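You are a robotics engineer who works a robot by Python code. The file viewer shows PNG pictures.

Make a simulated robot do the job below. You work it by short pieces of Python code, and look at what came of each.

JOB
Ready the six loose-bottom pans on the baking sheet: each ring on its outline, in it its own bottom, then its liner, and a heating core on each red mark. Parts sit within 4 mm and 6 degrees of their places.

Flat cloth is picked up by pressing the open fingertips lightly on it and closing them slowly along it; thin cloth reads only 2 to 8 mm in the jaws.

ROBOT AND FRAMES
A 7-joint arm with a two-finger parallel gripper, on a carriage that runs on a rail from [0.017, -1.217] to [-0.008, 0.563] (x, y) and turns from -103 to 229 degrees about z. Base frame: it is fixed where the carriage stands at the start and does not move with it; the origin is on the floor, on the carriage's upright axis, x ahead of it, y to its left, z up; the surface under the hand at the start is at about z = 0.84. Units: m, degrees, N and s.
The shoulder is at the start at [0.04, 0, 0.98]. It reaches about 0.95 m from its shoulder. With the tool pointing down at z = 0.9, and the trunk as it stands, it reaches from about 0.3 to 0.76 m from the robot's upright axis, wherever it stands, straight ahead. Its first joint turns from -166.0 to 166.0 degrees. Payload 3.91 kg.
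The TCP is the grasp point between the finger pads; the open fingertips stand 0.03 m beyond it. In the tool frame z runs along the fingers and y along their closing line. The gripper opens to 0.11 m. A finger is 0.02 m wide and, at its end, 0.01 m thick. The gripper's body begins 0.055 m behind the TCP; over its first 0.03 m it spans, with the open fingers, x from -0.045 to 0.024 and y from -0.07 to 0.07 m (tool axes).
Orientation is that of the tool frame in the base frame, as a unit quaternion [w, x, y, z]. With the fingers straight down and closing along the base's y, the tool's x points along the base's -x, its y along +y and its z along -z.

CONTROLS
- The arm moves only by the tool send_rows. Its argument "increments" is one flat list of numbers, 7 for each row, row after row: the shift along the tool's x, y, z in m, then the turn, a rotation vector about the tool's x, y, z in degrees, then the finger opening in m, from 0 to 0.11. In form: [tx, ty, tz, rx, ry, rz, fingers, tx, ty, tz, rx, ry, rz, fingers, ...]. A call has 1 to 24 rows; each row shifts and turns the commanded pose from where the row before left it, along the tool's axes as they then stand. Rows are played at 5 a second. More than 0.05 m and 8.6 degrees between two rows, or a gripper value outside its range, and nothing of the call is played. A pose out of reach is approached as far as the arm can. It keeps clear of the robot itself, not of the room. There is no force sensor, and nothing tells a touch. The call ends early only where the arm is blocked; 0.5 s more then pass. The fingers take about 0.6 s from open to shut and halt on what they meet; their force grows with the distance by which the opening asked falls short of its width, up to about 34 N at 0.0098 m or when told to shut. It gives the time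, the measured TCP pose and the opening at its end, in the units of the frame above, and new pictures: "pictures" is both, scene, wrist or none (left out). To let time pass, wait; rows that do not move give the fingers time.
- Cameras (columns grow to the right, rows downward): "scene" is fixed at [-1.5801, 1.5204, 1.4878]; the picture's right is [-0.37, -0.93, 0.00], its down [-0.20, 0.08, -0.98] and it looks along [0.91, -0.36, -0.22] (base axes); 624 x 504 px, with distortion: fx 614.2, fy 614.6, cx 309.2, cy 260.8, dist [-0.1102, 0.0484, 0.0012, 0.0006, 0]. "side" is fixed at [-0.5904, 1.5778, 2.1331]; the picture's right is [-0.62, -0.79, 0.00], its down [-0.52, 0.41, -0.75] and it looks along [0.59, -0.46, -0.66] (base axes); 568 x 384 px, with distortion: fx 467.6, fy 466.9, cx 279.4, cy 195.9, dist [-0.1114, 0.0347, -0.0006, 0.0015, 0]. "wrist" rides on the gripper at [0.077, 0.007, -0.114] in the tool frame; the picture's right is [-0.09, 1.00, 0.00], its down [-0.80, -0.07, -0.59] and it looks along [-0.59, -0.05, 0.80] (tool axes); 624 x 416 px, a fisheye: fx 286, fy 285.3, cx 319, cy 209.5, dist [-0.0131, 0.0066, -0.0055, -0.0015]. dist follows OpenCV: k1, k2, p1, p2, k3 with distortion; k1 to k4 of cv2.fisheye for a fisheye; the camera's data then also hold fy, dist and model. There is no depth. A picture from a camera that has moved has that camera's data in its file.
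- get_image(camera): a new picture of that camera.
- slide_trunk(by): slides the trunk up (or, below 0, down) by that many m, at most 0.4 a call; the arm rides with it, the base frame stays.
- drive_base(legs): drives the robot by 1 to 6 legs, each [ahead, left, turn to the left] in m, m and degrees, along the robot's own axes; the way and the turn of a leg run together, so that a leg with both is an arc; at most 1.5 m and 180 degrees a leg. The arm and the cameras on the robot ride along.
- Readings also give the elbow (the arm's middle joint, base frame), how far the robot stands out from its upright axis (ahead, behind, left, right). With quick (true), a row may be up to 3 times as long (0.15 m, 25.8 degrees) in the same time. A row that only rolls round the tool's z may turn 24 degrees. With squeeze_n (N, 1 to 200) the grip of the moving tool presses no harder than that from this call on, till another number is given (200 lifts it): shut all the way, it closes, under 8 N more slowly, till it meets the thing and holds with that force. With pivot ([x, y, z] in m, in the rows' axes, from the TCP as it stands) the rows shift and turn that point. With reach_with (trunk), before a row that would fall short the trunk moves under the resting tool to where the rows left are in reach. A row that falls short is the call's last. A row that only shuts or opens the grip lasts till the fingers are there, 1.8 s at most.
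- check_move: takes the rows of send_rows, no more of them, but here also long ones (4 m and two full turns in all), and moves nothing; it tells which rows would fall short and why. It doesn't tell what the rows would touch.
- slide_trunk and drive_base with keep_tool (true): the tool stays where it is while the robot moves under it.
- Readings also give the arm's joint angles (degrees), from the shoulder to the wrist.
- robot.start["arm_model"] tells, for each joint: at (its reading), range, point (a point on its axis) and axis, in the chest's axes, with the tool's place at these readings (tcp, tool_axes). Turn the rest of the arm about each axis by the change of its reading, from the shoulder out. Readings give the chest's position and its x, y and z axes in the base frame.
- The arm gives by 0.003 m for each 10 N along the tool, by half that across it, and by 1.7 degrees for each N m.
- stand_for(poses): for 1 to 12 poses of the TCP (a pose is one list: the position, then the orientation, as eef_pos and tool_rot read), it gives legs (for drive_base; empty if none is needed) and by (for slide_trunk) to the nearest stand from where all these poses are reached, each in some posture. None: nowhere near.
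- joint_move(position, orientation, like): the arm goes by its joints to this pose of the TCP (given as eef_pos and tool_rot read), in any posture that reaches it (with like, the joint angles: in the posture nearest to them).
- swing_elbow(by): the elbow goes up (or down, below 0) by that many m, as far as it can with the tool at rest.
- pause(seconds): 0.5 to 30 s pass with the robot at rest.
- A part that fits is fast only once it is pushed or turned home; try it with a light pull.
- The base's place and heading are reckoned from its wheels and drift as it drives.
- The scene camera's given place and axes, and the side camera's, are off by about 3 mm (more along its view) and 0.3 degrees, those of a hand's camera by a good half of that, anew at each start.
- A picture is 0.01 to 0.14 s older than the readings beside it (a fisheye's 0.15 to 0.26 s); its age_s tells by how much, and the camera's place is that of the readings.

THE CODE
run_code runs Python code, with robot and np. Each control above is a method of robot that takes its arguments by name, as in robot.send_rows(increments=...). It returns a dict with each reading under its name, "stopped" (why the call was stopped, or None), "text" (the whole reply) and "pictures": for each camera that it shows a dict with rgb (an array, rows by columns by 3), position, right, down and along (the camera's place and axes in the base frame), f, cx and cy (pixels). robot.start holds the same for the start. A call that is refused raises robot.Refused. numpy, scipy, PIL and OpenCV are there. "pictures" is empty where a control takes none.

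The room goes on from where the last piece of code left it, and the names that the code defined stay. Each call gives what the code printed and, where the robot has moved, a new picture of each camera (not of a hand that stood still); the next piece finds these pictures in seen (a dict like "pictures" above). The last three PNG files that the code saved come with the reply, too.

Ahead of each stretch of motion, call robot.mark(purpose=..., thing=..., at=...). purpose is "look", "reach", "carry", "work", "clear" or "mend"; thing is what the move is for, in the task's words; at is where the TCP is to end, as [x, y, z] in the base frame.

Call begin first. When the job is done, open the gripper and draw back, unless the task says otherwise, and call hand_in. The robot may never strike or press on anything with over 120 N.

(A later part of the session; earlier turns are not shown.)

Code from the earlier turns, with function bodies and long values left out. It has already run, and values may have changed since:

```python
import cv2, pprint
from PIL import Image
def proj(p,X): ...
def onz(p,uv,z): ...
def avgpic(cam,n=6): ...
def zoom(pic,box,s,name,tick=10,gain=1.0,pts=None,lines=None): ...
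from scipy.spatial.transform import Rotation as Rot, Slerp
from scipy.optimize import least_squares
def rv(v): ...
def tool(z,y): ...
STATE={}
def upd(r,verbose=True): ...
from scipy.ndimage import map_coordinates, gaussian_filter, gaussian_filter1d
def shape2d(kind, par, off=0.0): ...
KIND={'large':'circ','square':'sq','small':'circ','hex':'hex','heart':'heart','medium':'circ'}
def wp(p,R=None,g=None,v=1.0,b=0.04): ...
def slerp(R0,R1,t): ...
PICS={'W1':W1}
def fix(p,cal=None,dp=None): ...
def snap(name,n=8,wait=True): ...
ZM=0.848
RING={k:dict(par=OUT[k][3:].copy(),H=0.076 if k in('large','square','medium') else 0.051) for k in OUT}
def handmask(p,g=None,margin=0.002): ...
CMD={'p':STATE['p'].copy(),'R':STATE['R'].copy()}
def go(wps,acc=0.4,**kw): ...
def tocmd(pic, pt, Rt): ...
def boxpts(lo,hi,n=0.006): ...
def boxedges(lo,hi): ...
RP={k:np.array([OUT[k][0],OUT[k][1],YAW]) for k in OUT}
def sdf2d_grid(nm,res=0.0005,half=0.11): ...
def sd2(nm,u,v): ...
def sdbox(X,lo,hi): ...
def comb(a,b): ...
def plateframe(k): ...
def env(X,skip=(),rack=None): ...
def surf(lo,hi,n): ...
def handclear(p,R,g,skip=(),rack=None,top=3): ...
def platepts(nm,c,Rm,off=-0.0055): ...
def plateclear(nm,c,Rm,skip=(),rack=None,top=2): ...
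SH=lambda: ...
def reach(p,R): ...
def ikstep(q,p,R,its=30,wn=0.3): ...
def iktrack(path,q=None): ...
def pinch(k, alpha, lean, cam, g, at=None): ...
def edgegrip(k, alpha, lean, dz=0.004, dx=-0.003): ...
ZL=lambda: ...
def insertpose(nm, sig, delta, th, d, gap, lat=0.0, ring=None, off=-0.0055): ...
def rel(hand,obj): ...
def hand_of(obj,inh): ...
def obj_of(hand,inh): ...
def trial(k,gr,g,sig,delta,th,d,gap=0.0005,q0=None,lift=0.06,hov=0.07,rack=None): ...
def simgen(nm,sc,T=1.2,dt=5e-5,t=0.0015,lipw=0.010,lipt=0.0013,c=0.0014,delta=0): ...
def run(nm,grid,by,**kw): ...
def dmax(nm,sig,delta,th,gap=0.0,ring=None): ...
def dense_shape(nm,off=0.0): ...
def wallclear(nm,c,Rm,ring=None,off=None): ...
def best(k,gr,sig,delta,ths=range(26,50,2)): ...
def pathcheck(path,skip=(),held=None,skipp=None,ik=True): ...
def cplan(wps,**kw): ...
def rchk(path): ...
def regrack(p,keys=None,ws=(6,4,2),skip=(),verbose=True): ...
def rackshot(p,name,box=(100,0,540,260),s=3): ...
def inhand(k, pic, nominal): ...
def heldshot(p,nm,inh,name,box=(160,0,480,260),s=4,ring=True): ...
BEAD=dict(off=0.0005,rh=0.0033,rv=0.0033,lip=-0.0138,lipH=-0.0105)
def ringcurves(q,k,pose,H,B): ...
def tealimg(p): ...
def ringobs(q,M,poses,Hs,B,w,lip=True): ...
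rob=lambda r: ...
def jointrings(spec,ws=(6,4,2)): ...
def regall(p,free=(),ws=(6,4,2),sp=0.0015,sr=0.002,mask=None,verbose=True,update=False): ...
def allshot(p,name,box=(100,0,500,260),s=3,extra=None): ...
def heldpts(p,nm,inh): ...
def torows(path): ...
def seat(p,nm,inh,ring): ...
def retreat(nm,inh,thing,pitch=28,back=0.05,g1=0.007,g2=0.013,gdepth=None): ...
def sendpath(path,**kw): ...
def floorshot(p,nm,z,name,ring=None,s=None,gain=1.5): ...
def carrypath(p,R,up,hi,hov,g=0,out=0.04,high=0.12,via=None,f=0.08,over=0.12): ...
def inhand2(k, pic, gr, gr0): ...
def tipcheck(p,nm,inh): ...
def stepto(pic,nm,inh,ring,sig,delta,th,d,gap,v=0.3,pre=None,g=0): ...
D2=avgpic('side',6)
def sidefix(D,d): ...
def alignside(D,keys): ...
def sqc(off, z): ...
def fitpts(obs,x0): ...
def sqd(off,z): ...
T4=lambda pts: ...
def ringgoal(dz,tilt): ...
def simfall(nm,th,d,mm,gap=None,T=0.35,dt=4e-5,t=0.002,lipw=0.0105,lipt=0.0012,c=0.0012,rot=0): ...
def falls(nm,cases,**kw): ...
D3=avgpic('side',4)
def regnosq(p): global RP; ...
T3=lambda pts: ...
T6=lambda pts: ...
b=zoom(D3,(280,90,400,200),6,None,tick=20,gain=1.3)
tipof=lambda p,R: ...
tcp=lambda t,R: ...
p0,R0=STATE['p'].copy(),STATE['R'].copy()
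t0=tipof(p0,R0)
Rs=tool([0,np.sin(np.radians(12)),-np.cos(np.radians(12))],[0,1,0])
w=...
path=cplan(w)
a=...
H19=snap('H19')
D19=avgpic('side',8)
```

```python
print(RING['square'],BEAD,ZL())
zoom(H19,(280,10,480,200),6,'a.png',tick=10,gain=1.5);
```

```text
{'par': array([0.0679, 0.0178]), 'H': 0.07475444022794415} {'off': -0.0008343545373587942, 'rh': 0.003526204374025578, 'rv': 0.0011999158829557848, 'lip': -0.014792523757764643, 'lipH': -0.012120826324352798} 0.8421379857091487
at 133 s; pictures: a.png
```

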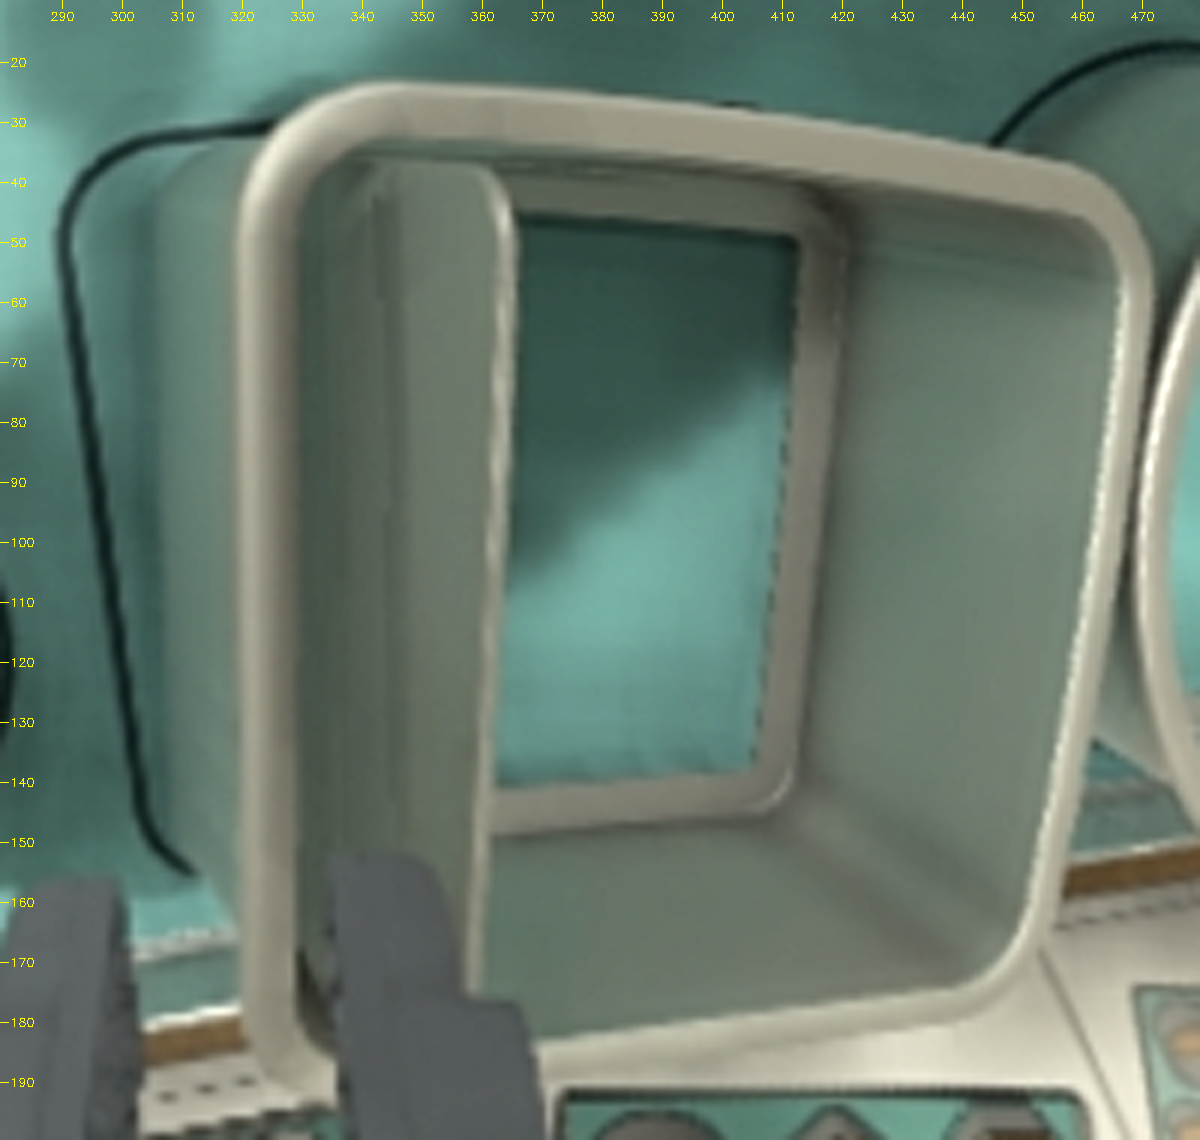

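```python
def polymask(pts):
    m=np.ones((416,624),np.uint8);cv2.fillPoly(m,[np.array(pts,np.int32)],0);return m>0
def regmask(p,poly,free=()):
    sv=RP['square'].copy();RP['square']=np.array([5,5,0.]);o=regall(p,mask=polymask(poly),free=free);RP['square']=sv;return o
regmask(H19,[(304,30),(340,20),(465,34),(472,60),(456,180),(320,196),(308,150)],free=['large','small'])
Z=lambda pts,box=(280,10),s=6:[(box[0]+(a+0.5)/s-0.5,box[1]+(b+0.5)/s-0.5) for a,b in pts]
q=fix(H19);Ht=RING['square']['H']
outer=Z([(239,250),(239,500),(241,800),(243,1000),(280,130),(400,81),(600,95),(800,121),(1000,152),(1120,195),(1153,280),(1122,550),(1085,800),(1030,985),(800,1034),(650,1058)])
inner=Z([(297,250),(297,500),(296,800),(296,950),(400,133),(600,141),(800,165),(1000,198),(1116,300),(1090,550),(1054,800),(800,1008),(650,1026)])
lip=Z([(550,215),(750,233),(797,270),(778,520),(757,740),(700,775),(540,785)])
obs=[(q,sqd(0.0027,Ht),outer),(q,sqd(-0.0043,Ht),inner),(q,sqd(-0.0148,0.0007),lip)]
xr,f=fitpts(obs,np.array([0.522,0.385,0.845,-0.05,0,0.01]));Rr=rv(xr[3:]);print(xr[:3],np.degrees(xr[3:]),f.round(1))
for sx in(-1,1):
    for sy in(-1,1): print(sx,sy,((xr[:3]+Rr@[sx*0.06,sy*0.064,0])[2]-ZM)*1e3)
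top=Z([(505,240),(498,500),(485,750),(477,950)])
for z in (0.963,0.966,0.969): print(z,onz(q,np.array(top),z).round(4).tolist())
zoom(q,(280,10,480,200),5,'a.png',tick=10,gain=1.5,pts=proj(q,np.vstack([sqc(0.0027,Ht),sqc(-0.0043,Ht),sqc(-0.0148,0.0007),sqc(-0.003,0)])@Rr.T+xr[:3]));
```

```text
cam [-1.77 -0.38 -4.76  0.43 -0.82  0.02] outline pts 56 med 0.47
   [('large', -0.3, -1.6, 0.0), ('square', 4478.8, 4624.2, -0.9), ('small', -1.3, -0.0, 0.0)]
[0.5248 0.3812 0.843 ] [-2.0806 -2.2036 -4.8448] [0.1 0.  0.3 0.6 0.  0.4 0.5 0.8 0.1 0.8 0.4 0.  0.7 1.8 1.6 1.  0.  0.  0.  0.  0.  0.6 0.  0.  0.5 0.  0.7 0.2 0.  0.  0.3 0.6 0.6 0.4 0.  0.1]
-1 -1 1.936740946664517
-1 1 -2.495806259278588
1 -1 6.728300687961042
1 1 2.295753482017937
0.963 [[0.464, 0.3337, 0.963], [0.4905, 0.3319, 0.963], [0.5175, 0.3299, 0.963], [0.5414, 0.3286, 0.963]]
0.966 [[0.4637, 0.3325, 0.966], [0.4896, 0.3308, 0.966], [0.5162, 0.3288, 0.966], [0.5396, 0.3275, 0.966]]
0.969 [[0.4634, 0.3314, 0.969], [0.4888, 0.3297, 0.969], [0.5149, 0.3277, 0.969], [0.5379, 0.3265, 0.969]]
at 133 s; pictures: a.png
```

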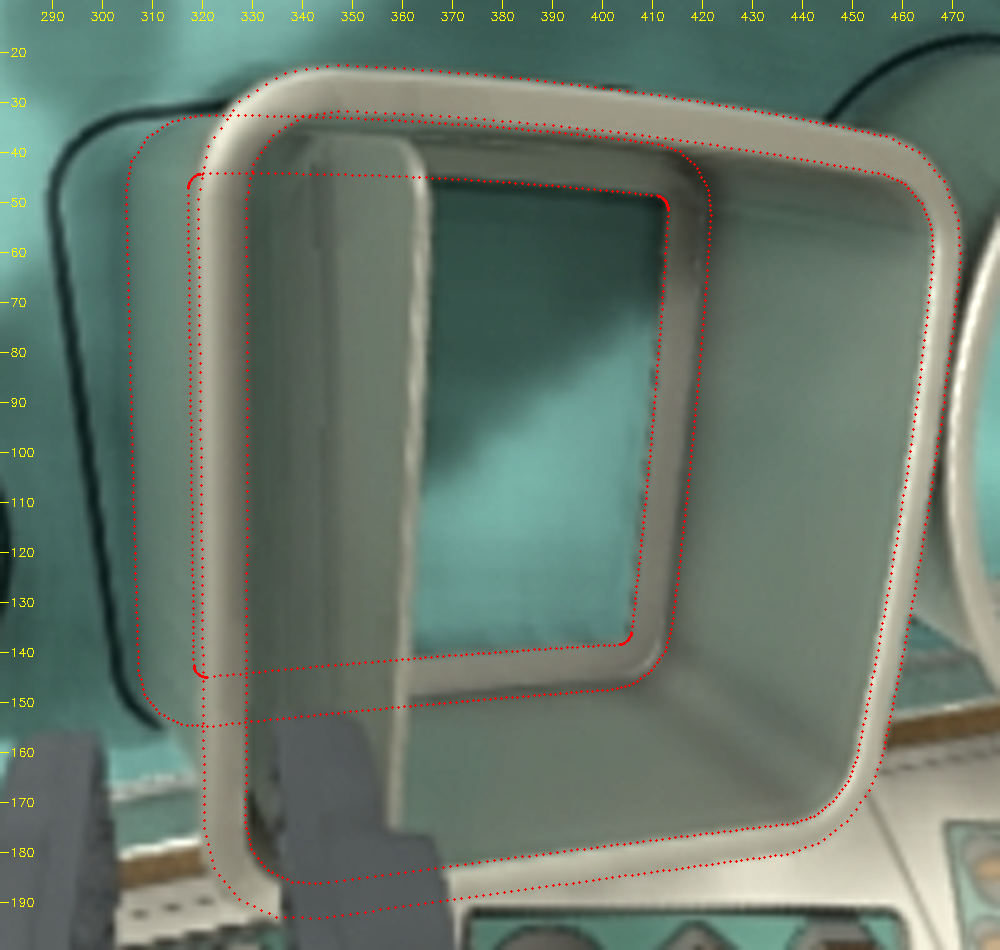

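```python
RW=lambda v:xr[:3]+Rr@np.array(v,float)
yaw=xr[5];ey=np.array([-np.sin(yaw),np.cos(yaw),0]);ex=np.array([np.cos(yaw),np.sin(yaw),0])
Rp=tool(ey*np.sin(np.radians(5))-np.array([0,0,1])*np.cos(np.radians(5)),ey);g=0.022
fl=RW([0.012,-0.0668,0.076]);tipc=fl+Rp[:,1]*(g/2+0.005)
print(fl,tipc,'plate top y',0.3285)
c0=tocmd(H19,tcp(tipc+[0,-0.001,0.058],Rp),Rp);c1=tocmd(H19,tcp(tipc+[0,0,0.012],Rp),Rp);c2=tocmd(H19,tcp(tipc+[0,0,0.001],Rp),Rp)
robot.mark(purpose='mend',thing='square ring: press its near side down to free the bottom',at=list(c2[0]))
go([wp(*c0,g,v=0.6,b=0.008),wp(*c1,g,v=0.5,b=0.003),wp(*c2,g,v=0.15)])
H20=snap('H20');zoom(H20,(180,0,520,260),4,'a.png',tick=20,gain=1.4);print(STATE['p']-CMD['p'])
```

```text
[0.5282 0.3165 0.9216] [0.5296 0.3324 0.923 ] plate top y 0.3285
rows 6 t 134.9 p [0.5324 0.3301 0.9583] err mm [ 1.6 -0.6  1.1] deg [ 0.07 -0.07  0.2 ] open 0.0223 q [4.4, 47.1, -32.9, 93.9, 35.5, 52.6, -47.2]
[ 0.0013 -0.0004  0.0007]
at 135 s; pictures: scene, wrist, side, a.png
```

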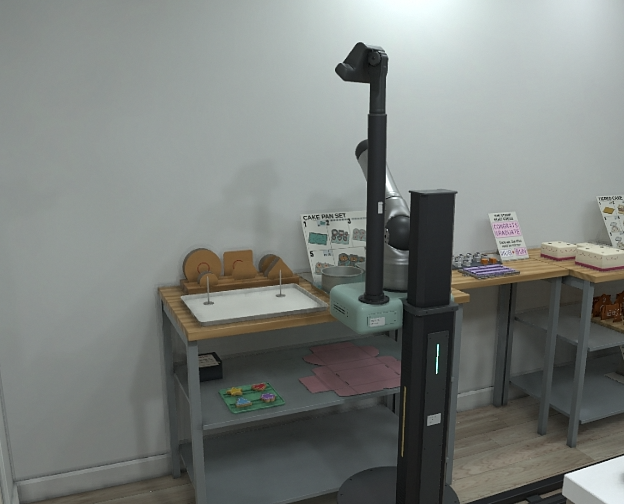

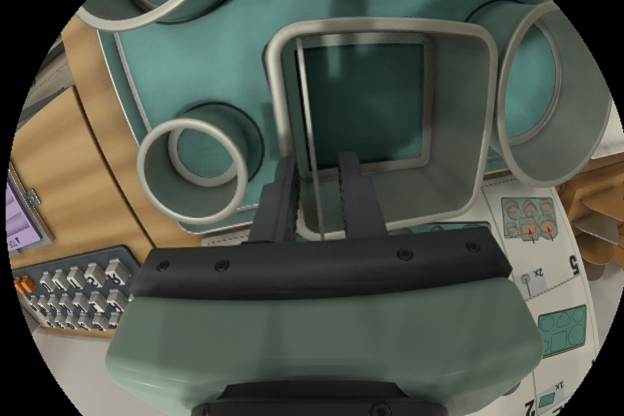

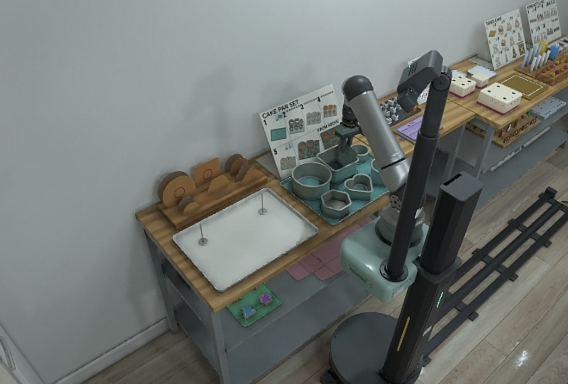

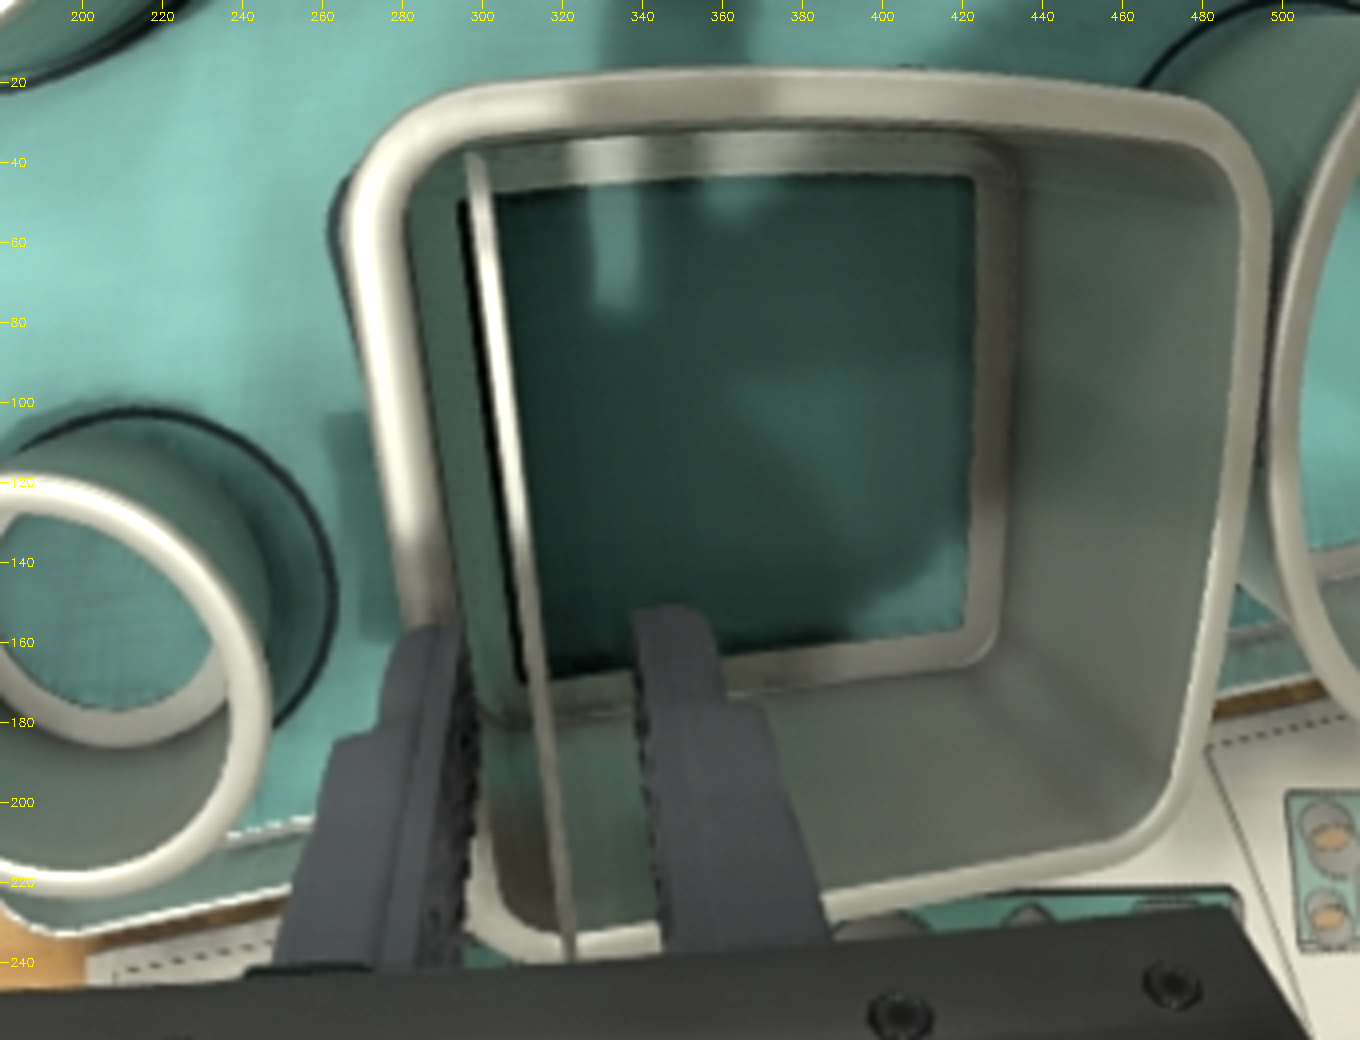

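```python
P20=STATE['p'].copy();C20=CMD['p'].copy();R20=CMD['R'].copy();tot=np.zeros(3)
def pushby(d,n):
    global tot
    d=np.array(d,float);rows=list(R20.T@(d/n))+[0,0,0,STATE['g']]
    r=robot.send_rows(increments=[float(v) for v in rows]*n);upd(r,False);tot=tot+d;CMD['p']=C20+tot
    print('cmd mm',(tot*1e3).round(1),'moved',((STATE['p']-P20)*1e3).round(1),'open',r['opening'],r['stopped'],'t',r['time'])
pushby([0,0.0003,-0.014],5)
H21=snap('H21');print('moved',((STATE['p']-P20)*1e3).round(1),np.degrees(Rot.from_matrix(STATE['R']@H20['tR'].T).as_rotvec()))
zoom(H21,(180,0,520,260),4,'a.png',tick=20,gain=1.4);
```

```text
cmd mm [  0.    0.3 -14. ] moved [-1.8 -4.5 -3.2] open 0.0226 None t 136.7
moved [-1.6 -4.1 -3.6] [-1.1757 -0.6232 -0.3658]
at 137 s; pictures: scene, wrist, side, a.png
```

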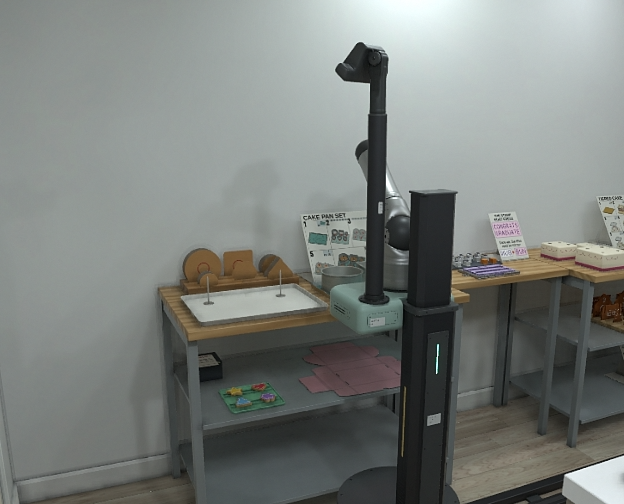

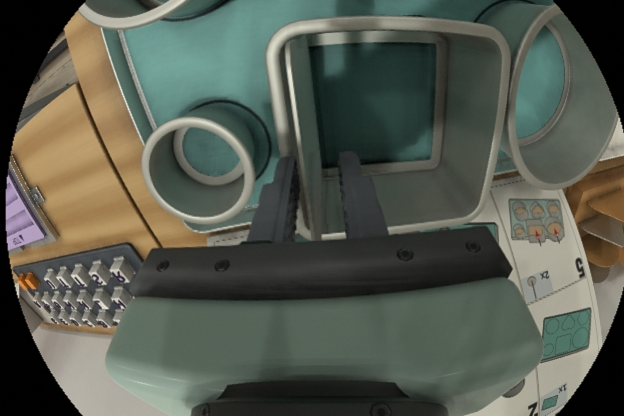

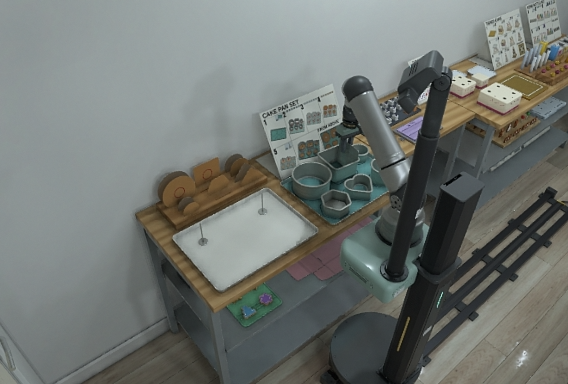

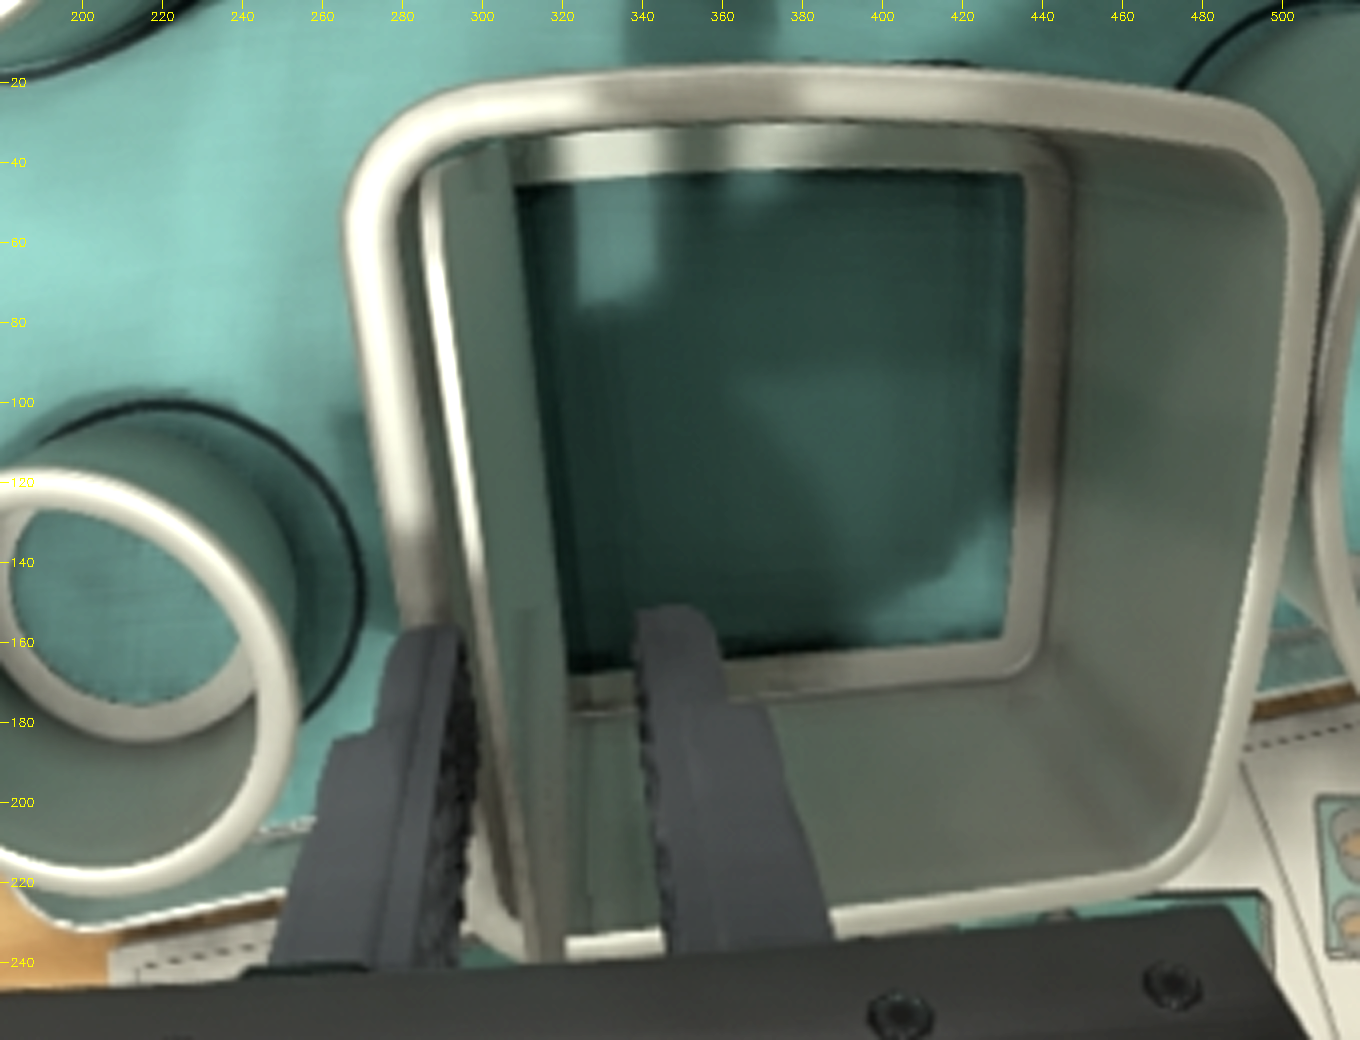

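```python
def fit6(p,nm,x0,ws=(7,4,2),mask=None):
    q=fix(p);G=cv2.GaussianBlur(p['rgb'][...,0].astype(np.float32),(0,0),0.6);M=handmask(p) if mask is None else handmask(p)&mask;Ht=RING[nm]['H'];x=np.array(x0,float);C=[]
    for off,z,sg in((0.0027,Ht,-1),(-0.0043,Ht,1),(BEAD['lipH'] if nm=='heart' else BEAD['lip'],0.0007,1)):
        P2,N2=shape2d(KIND[nm],RING[nm]['par'],off);C.append((np.c_[P2,np.full(len(P2),z)],np.c_[N2,np.zeros(len(P2))]*sg))
    X=np.vstack([c[0] for c in C]);N=np.vstack([c[1] for c in C]);T=np.cross([0,0,1],N)
    for w in ws:
        Rm=rv(x[3:]);W=X@Rm.T+x[:3];u=proj(q,W);t=proj(q,W+T@Rm.T*1e-3)-u;n=np.c_[-t[:,1],t[:,0]];n/=np.linalg.norm(n,axis=1)[:,None];n*=np.sign(((proj(q,W+N@Rm.T*1e-3)-u)*n).sum(1))[:,None]
        s=np.arange(-w,w+0.01,0.25);S=u[:,None]+n[:,None]*s[None,:,None];f=lambda S:map_coordinates(G,[S[...,1],S[...,0]],order=1,mode='nearest')
        g=f(S+n[:,None]*0.7)-f(S-n[:,None]*0.7);j=g.argmax(1);e=S[np.arange(len(j)),j];ui=np.clip(np.round(u).astype(int),0,[623,415])
        cr=Rm.T@(q['position']-x[:3]);tt=(Ht-X[:,2])/(cr[2]-X[:,2]);Xi=X+(cr-X)*tt[:,None];vis=(X[:,2]>0.01)|(sd2(nm,Xi[:,0],Xi[:,1])<-0.006)
        ok=(g.max(1)>8)&(j>0)&(j<len(s)-1)&M[ui[:,1],ui[:,0]]&vis&(u[:,1]>2)
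        r=least_squares(lambda x:np.r_[((proj(q,X@rv(x[3:]).T+x[:3])-e)*n).sum(1)[ok]/0.5,(x[5]-x0[5])/(1e-3 if KIND[nm]=='circ' else 1)],x,x_scale=[0.003]*3+[0.03]*3,loss='cauchy');x=r.x
    Rm=rv(x[3:]);print('ring',x[:3].round(4),np.degrees(x[3:]).round(2),'n',ok.sum(),'med',np.median(abs(r.fun)).round(2),'corner z',[round(((x[:3]+Rm@[sx*0.06,sy*0.064,0])[2]-ZM)*1e3,1) for sx in(-1,1) for sy in(-1,1)])
    p['fit6']=proj(q,X@Rm.T+x[:3]);return x
poly=[(262,10),(512,10),(512,60),(490,230),(280,245)]
for p in (H20,H21):
    regmask(p,poly);x=fit6(p,'square',xr);p['x6']=x
    p['dp']=None;fit6(p,'square',xr)
H19['dp']=None;fit6(H19,'square',xr)
zoom(H21,(180,0,520,260),4,'a.png',tick=20,gain=1.4,pts=H21['fit6']);
```

```text
cam [-0.69 -0.32 -0.93 -0.2   0.06 -0.02] outline pts 41 med 0.32
   [('large', 0.6, -0.1, 0.0), ('small', 0.1, -0.2, -0.0), ('medium', 0.3, -1.4, -0.0)]
ring [0.5241 0.3803 0.845 ] [-2.92 -0.76 -4.67] n 170 med 0.45 corner z [np.float64(6.5), np.float64(0.0), np.float64(8.3), np.float64(1.9)]
ring [0.5249 0.381  0.8461] [-2.71 -0.8  -4.66] n 170 med 0.45 corner z [np.float64(7.3), np.float64(1.3), np.float64(9.2), np.float64(3.2)]
cam [-1.49 -0.92  1.32 -0.15  0.02  0.01] outline pts 38 med 0.38
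   [('large', 0.6, -0.2, -0.0), ('small', 0.0, -0.6, -0.0), ('medium', 0.4, -1.4, -0.0)]
ring [0.5239 0.3799 0.847 ] [ 0.82 -0.46 -4.81] n 144 med 0.49 corner z [np.float64(4.8), np.float64(6.6), np.float64(5.7), np.float64(7.5)]
ring [0.5254 0.3811 0.8458] [ 0.97 -0.47 -4.82] n 144 med 0.5 corner z [np.float64(3.4), np.float64(5.6), np.float64(4.3), np.float64(6.5)]
ring [0.524 0.38  0.847] [-2.62 -1.1  -4.71] n 145 med 0.48 corner z [np.float64(7.8), np.float64(2.0), np.float64(10.3), np.float64(4.5)]
at 137 s; pictures: a.png
```

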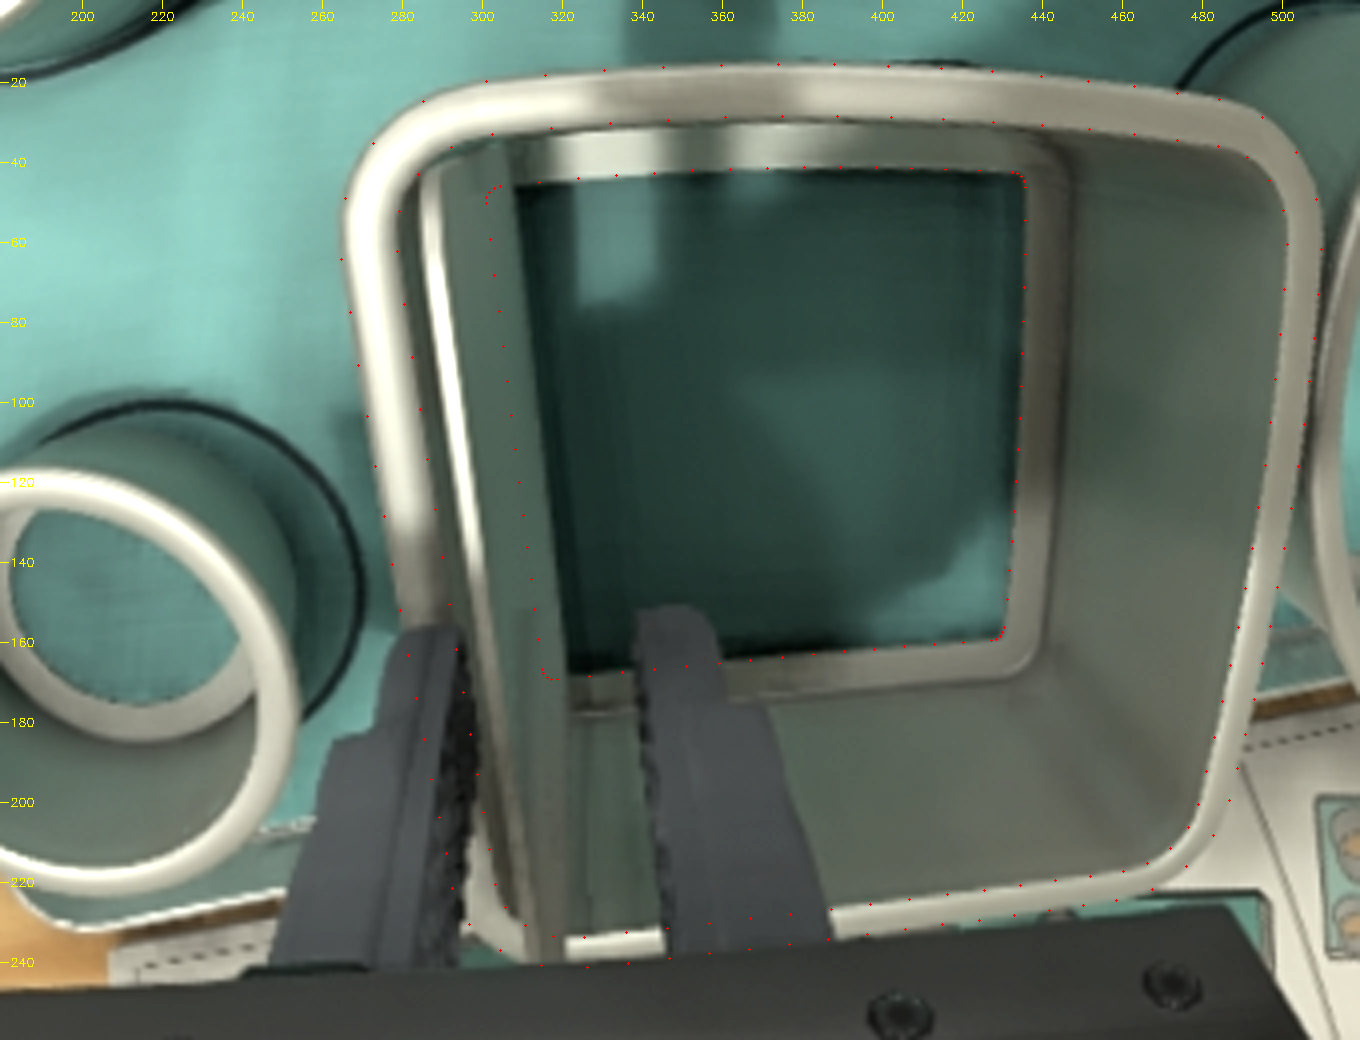

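```python
pushby([0,0.002,-0.009],4)
H22=snap('H22');print('moved',((STATE['p']-P20)*1e3).round(1),np.degrees(Rot.from_matrix(STATE['R']@H20['tR'].T).as_rotvec()))
x=fit6(H22,'square',H21['x6']);regmask(H22,poly);H22['x6']=fit6(H22,'square',x)
zoom(H22,(180,0,520,260),4,'a.png',tick=20,gain=1.4);
```

```text
cmd mm [  0.    2.3 -23. ] moved [-1.5 -6.  -6.6] open 0.0236 None t 138.4
moved [-0.3 -6.5 -7.3] [-1.98   -0.5888 -0.3566]
ring [0.5243 0.3805 0.8481] [ 3.45 -0.46 -4.22] n 140 med 0.5 corner z [np.float64(3.0), np.float64(10.8), np.float64(3.7), np.float64(11.5)]
cam [-1.01  0.63 -0.72 -0.17  0.03 -0.07] outline pts 37 med 0.39
   [('large', 0.4, -0.2, 0.0), ('small', 0.0, -0.6, -0.0), ('medium', 0.4, -1.4, 0.0)]
ring [0.5234 0.3809 0.8472] [ 3.33 -0.45 -4.31] n 140 med 0.48 corner z [np.float64(2.3), np.float64(9.7), np.float64(2.9), np.float64(10.4)]
at 139 s; pictures: scene, wrist, side, a.png
```

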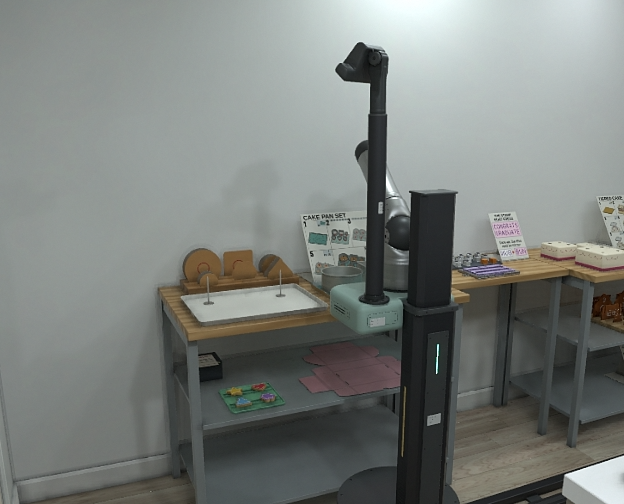

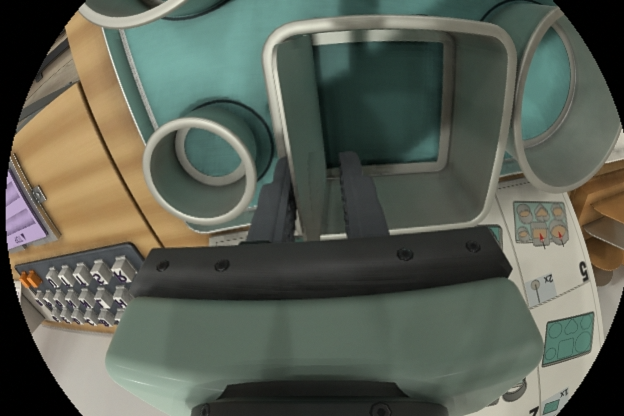

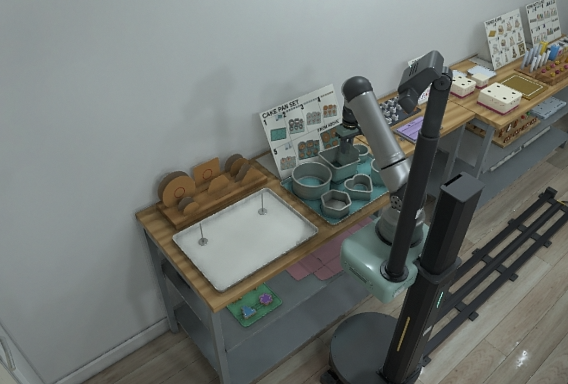

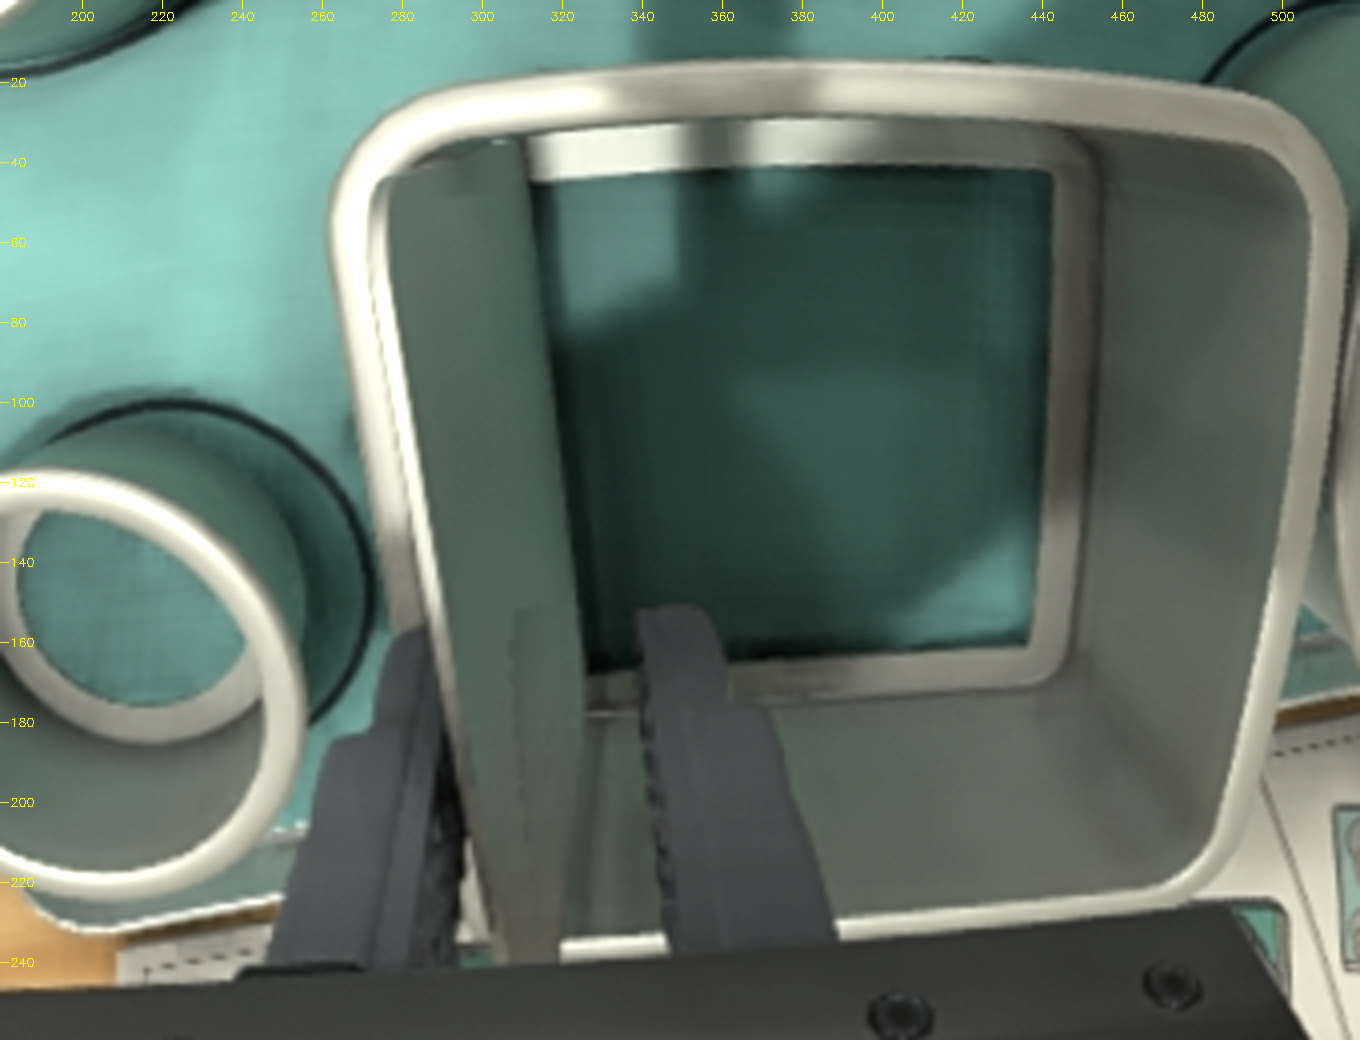

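```python
pushby([0.0005,0.007,-0.004],4)
H23=snap('H23');print('moved',((STATE['p']-P20)*1e3).round(1),np.degrees(Rot.from_matrix(STATE['R']@H20['tR'].T).as_rotvec()))
x=fit6(H23,'square',(H22['x6']+H21['x6'])/2,ws=(10,6,3,2));regmask(H23,poly);H23['x6']=fit6(H23,'square',x)
zoom(H23,(180,0,520,260),4,'a.png',tick=20,gain=1.4,pts=H23['fit6']);
```

```text
cmd mm [  0.5   9.3 -27. ] moved [-1.5  2.7 -6. ] open 0.0231 None t 140.1
moved [ 0.   2.1 -7.1] [-1.8813 -0.9273 -0.5999]
ring [0.5237 0.3849 0.8432] [-0.45 -0.45 -4.07] n 137 med 0.48 corner z [np.float64(2.3), np.float64(1.4), np.float64(3.3), np.float64(2.4)]
cam [-0.21 -1.38 -0.71 -0.3   0.16 -0.07] outline pts 38 med 0.39
   [('large', 0.3, -0.2, 0.0), ('small', 0.1, -0.2, -0.0), ('medium', 0.3, -1.3, 0.0)]
ring [0.5232 0.383  0.8422] [-0.76 -0.32 -4.13] n 136 med 0.48 corner z [np.float64(1.9), np.float64(0.2), np.float64(2.6), np.float64(0.9)]
at 141 s; pictures: scene, wrist, side, a.png
```

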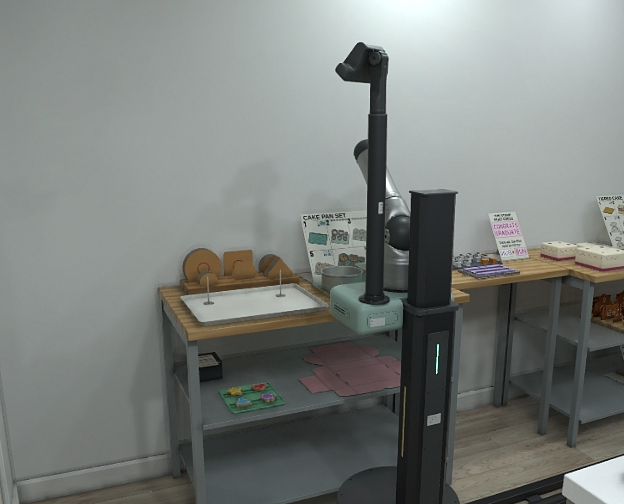

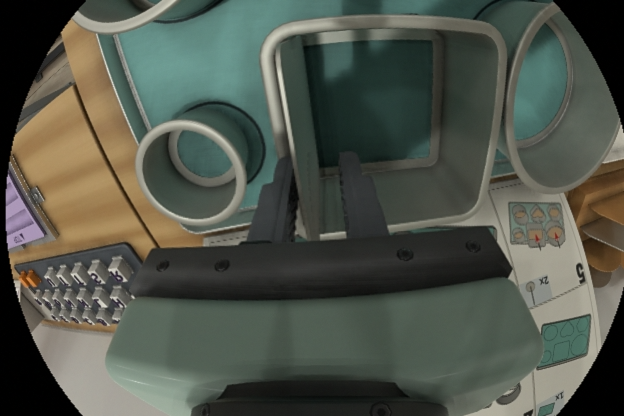

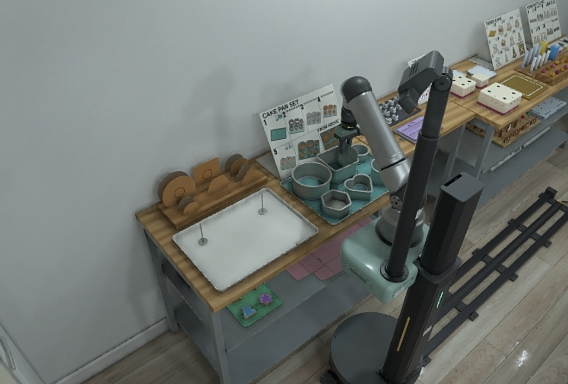

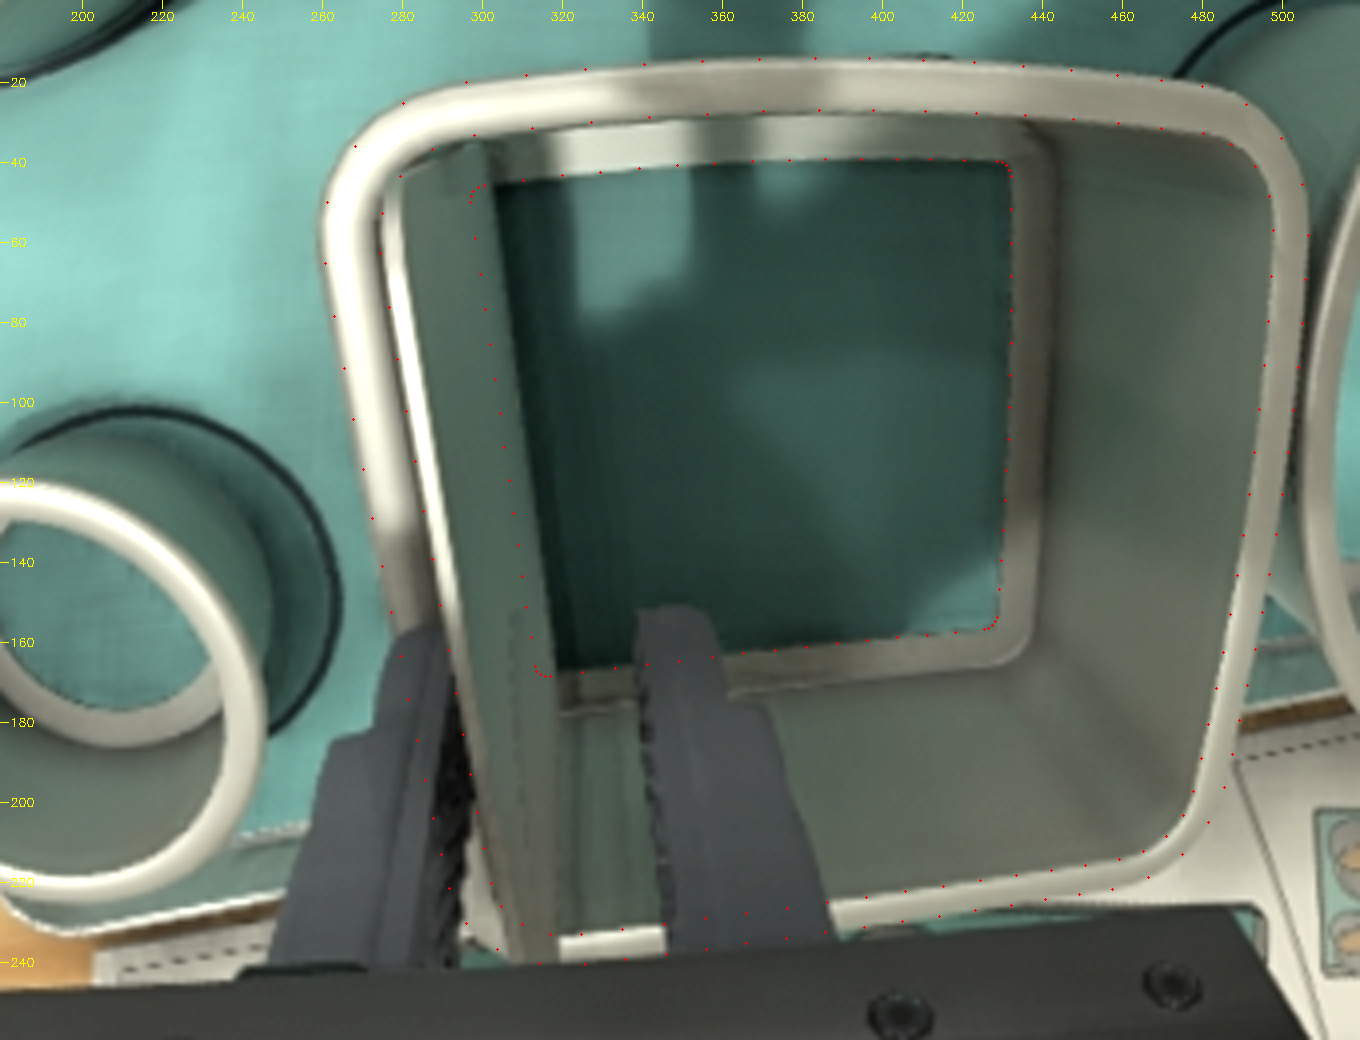

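```python
upd(robot.pause(seconds=1.5),False)
H24=snap('H24',wait=False);print('moved',((STATE['p']-P20)*1e3).round(1),np.degrees(Rot.from_matrix(STATE['R']@H20['tR'].T).as_rotvec()))
x=fit6(H24,'square',H23['x6']);regmask(H24,poly);H24['x6']=fit6(H24,'square',x)
a=zoom(H23,(250,10,400,240),5,None,tick=20,gain=1.6);b=zoom(H24,(250,10,400,240),5,None,tick=20,gain=1.6);Image.fromarray(np.hstack([a,b])).save('a.png')
```

```text
moved [-0.2  3.7 -9.2] [-1.9746 -0.4792 -0.2375]
ring [0.5237 0.3849 0.8423] [ 0.15 -0.02 -3.16] n 160 med 0.48 corner z [np.float64(1.3), np.float64(1.6), np.float64(1.3), np.float64(1.6)]
cam [-0.7  -1.27 -1.09 -0.2   0.03  0.01] outline pts 42 med 0.38
   [('large', 0.6, -0.1, 0.0), ('small', 0.1, -0.4, -0.0), ('medium', 0.4, -1.4, 0.0)]
ring [0.5229 0.3833 0.8411] [-0.06  0.   -3.14] n 160 med 0.46 corner z [np.float64(0.3), np.float64(0.2), np.float64(0.3), np.float64(0.2)]
at 142 s; pictures: scene, wrist, side, a.png
```

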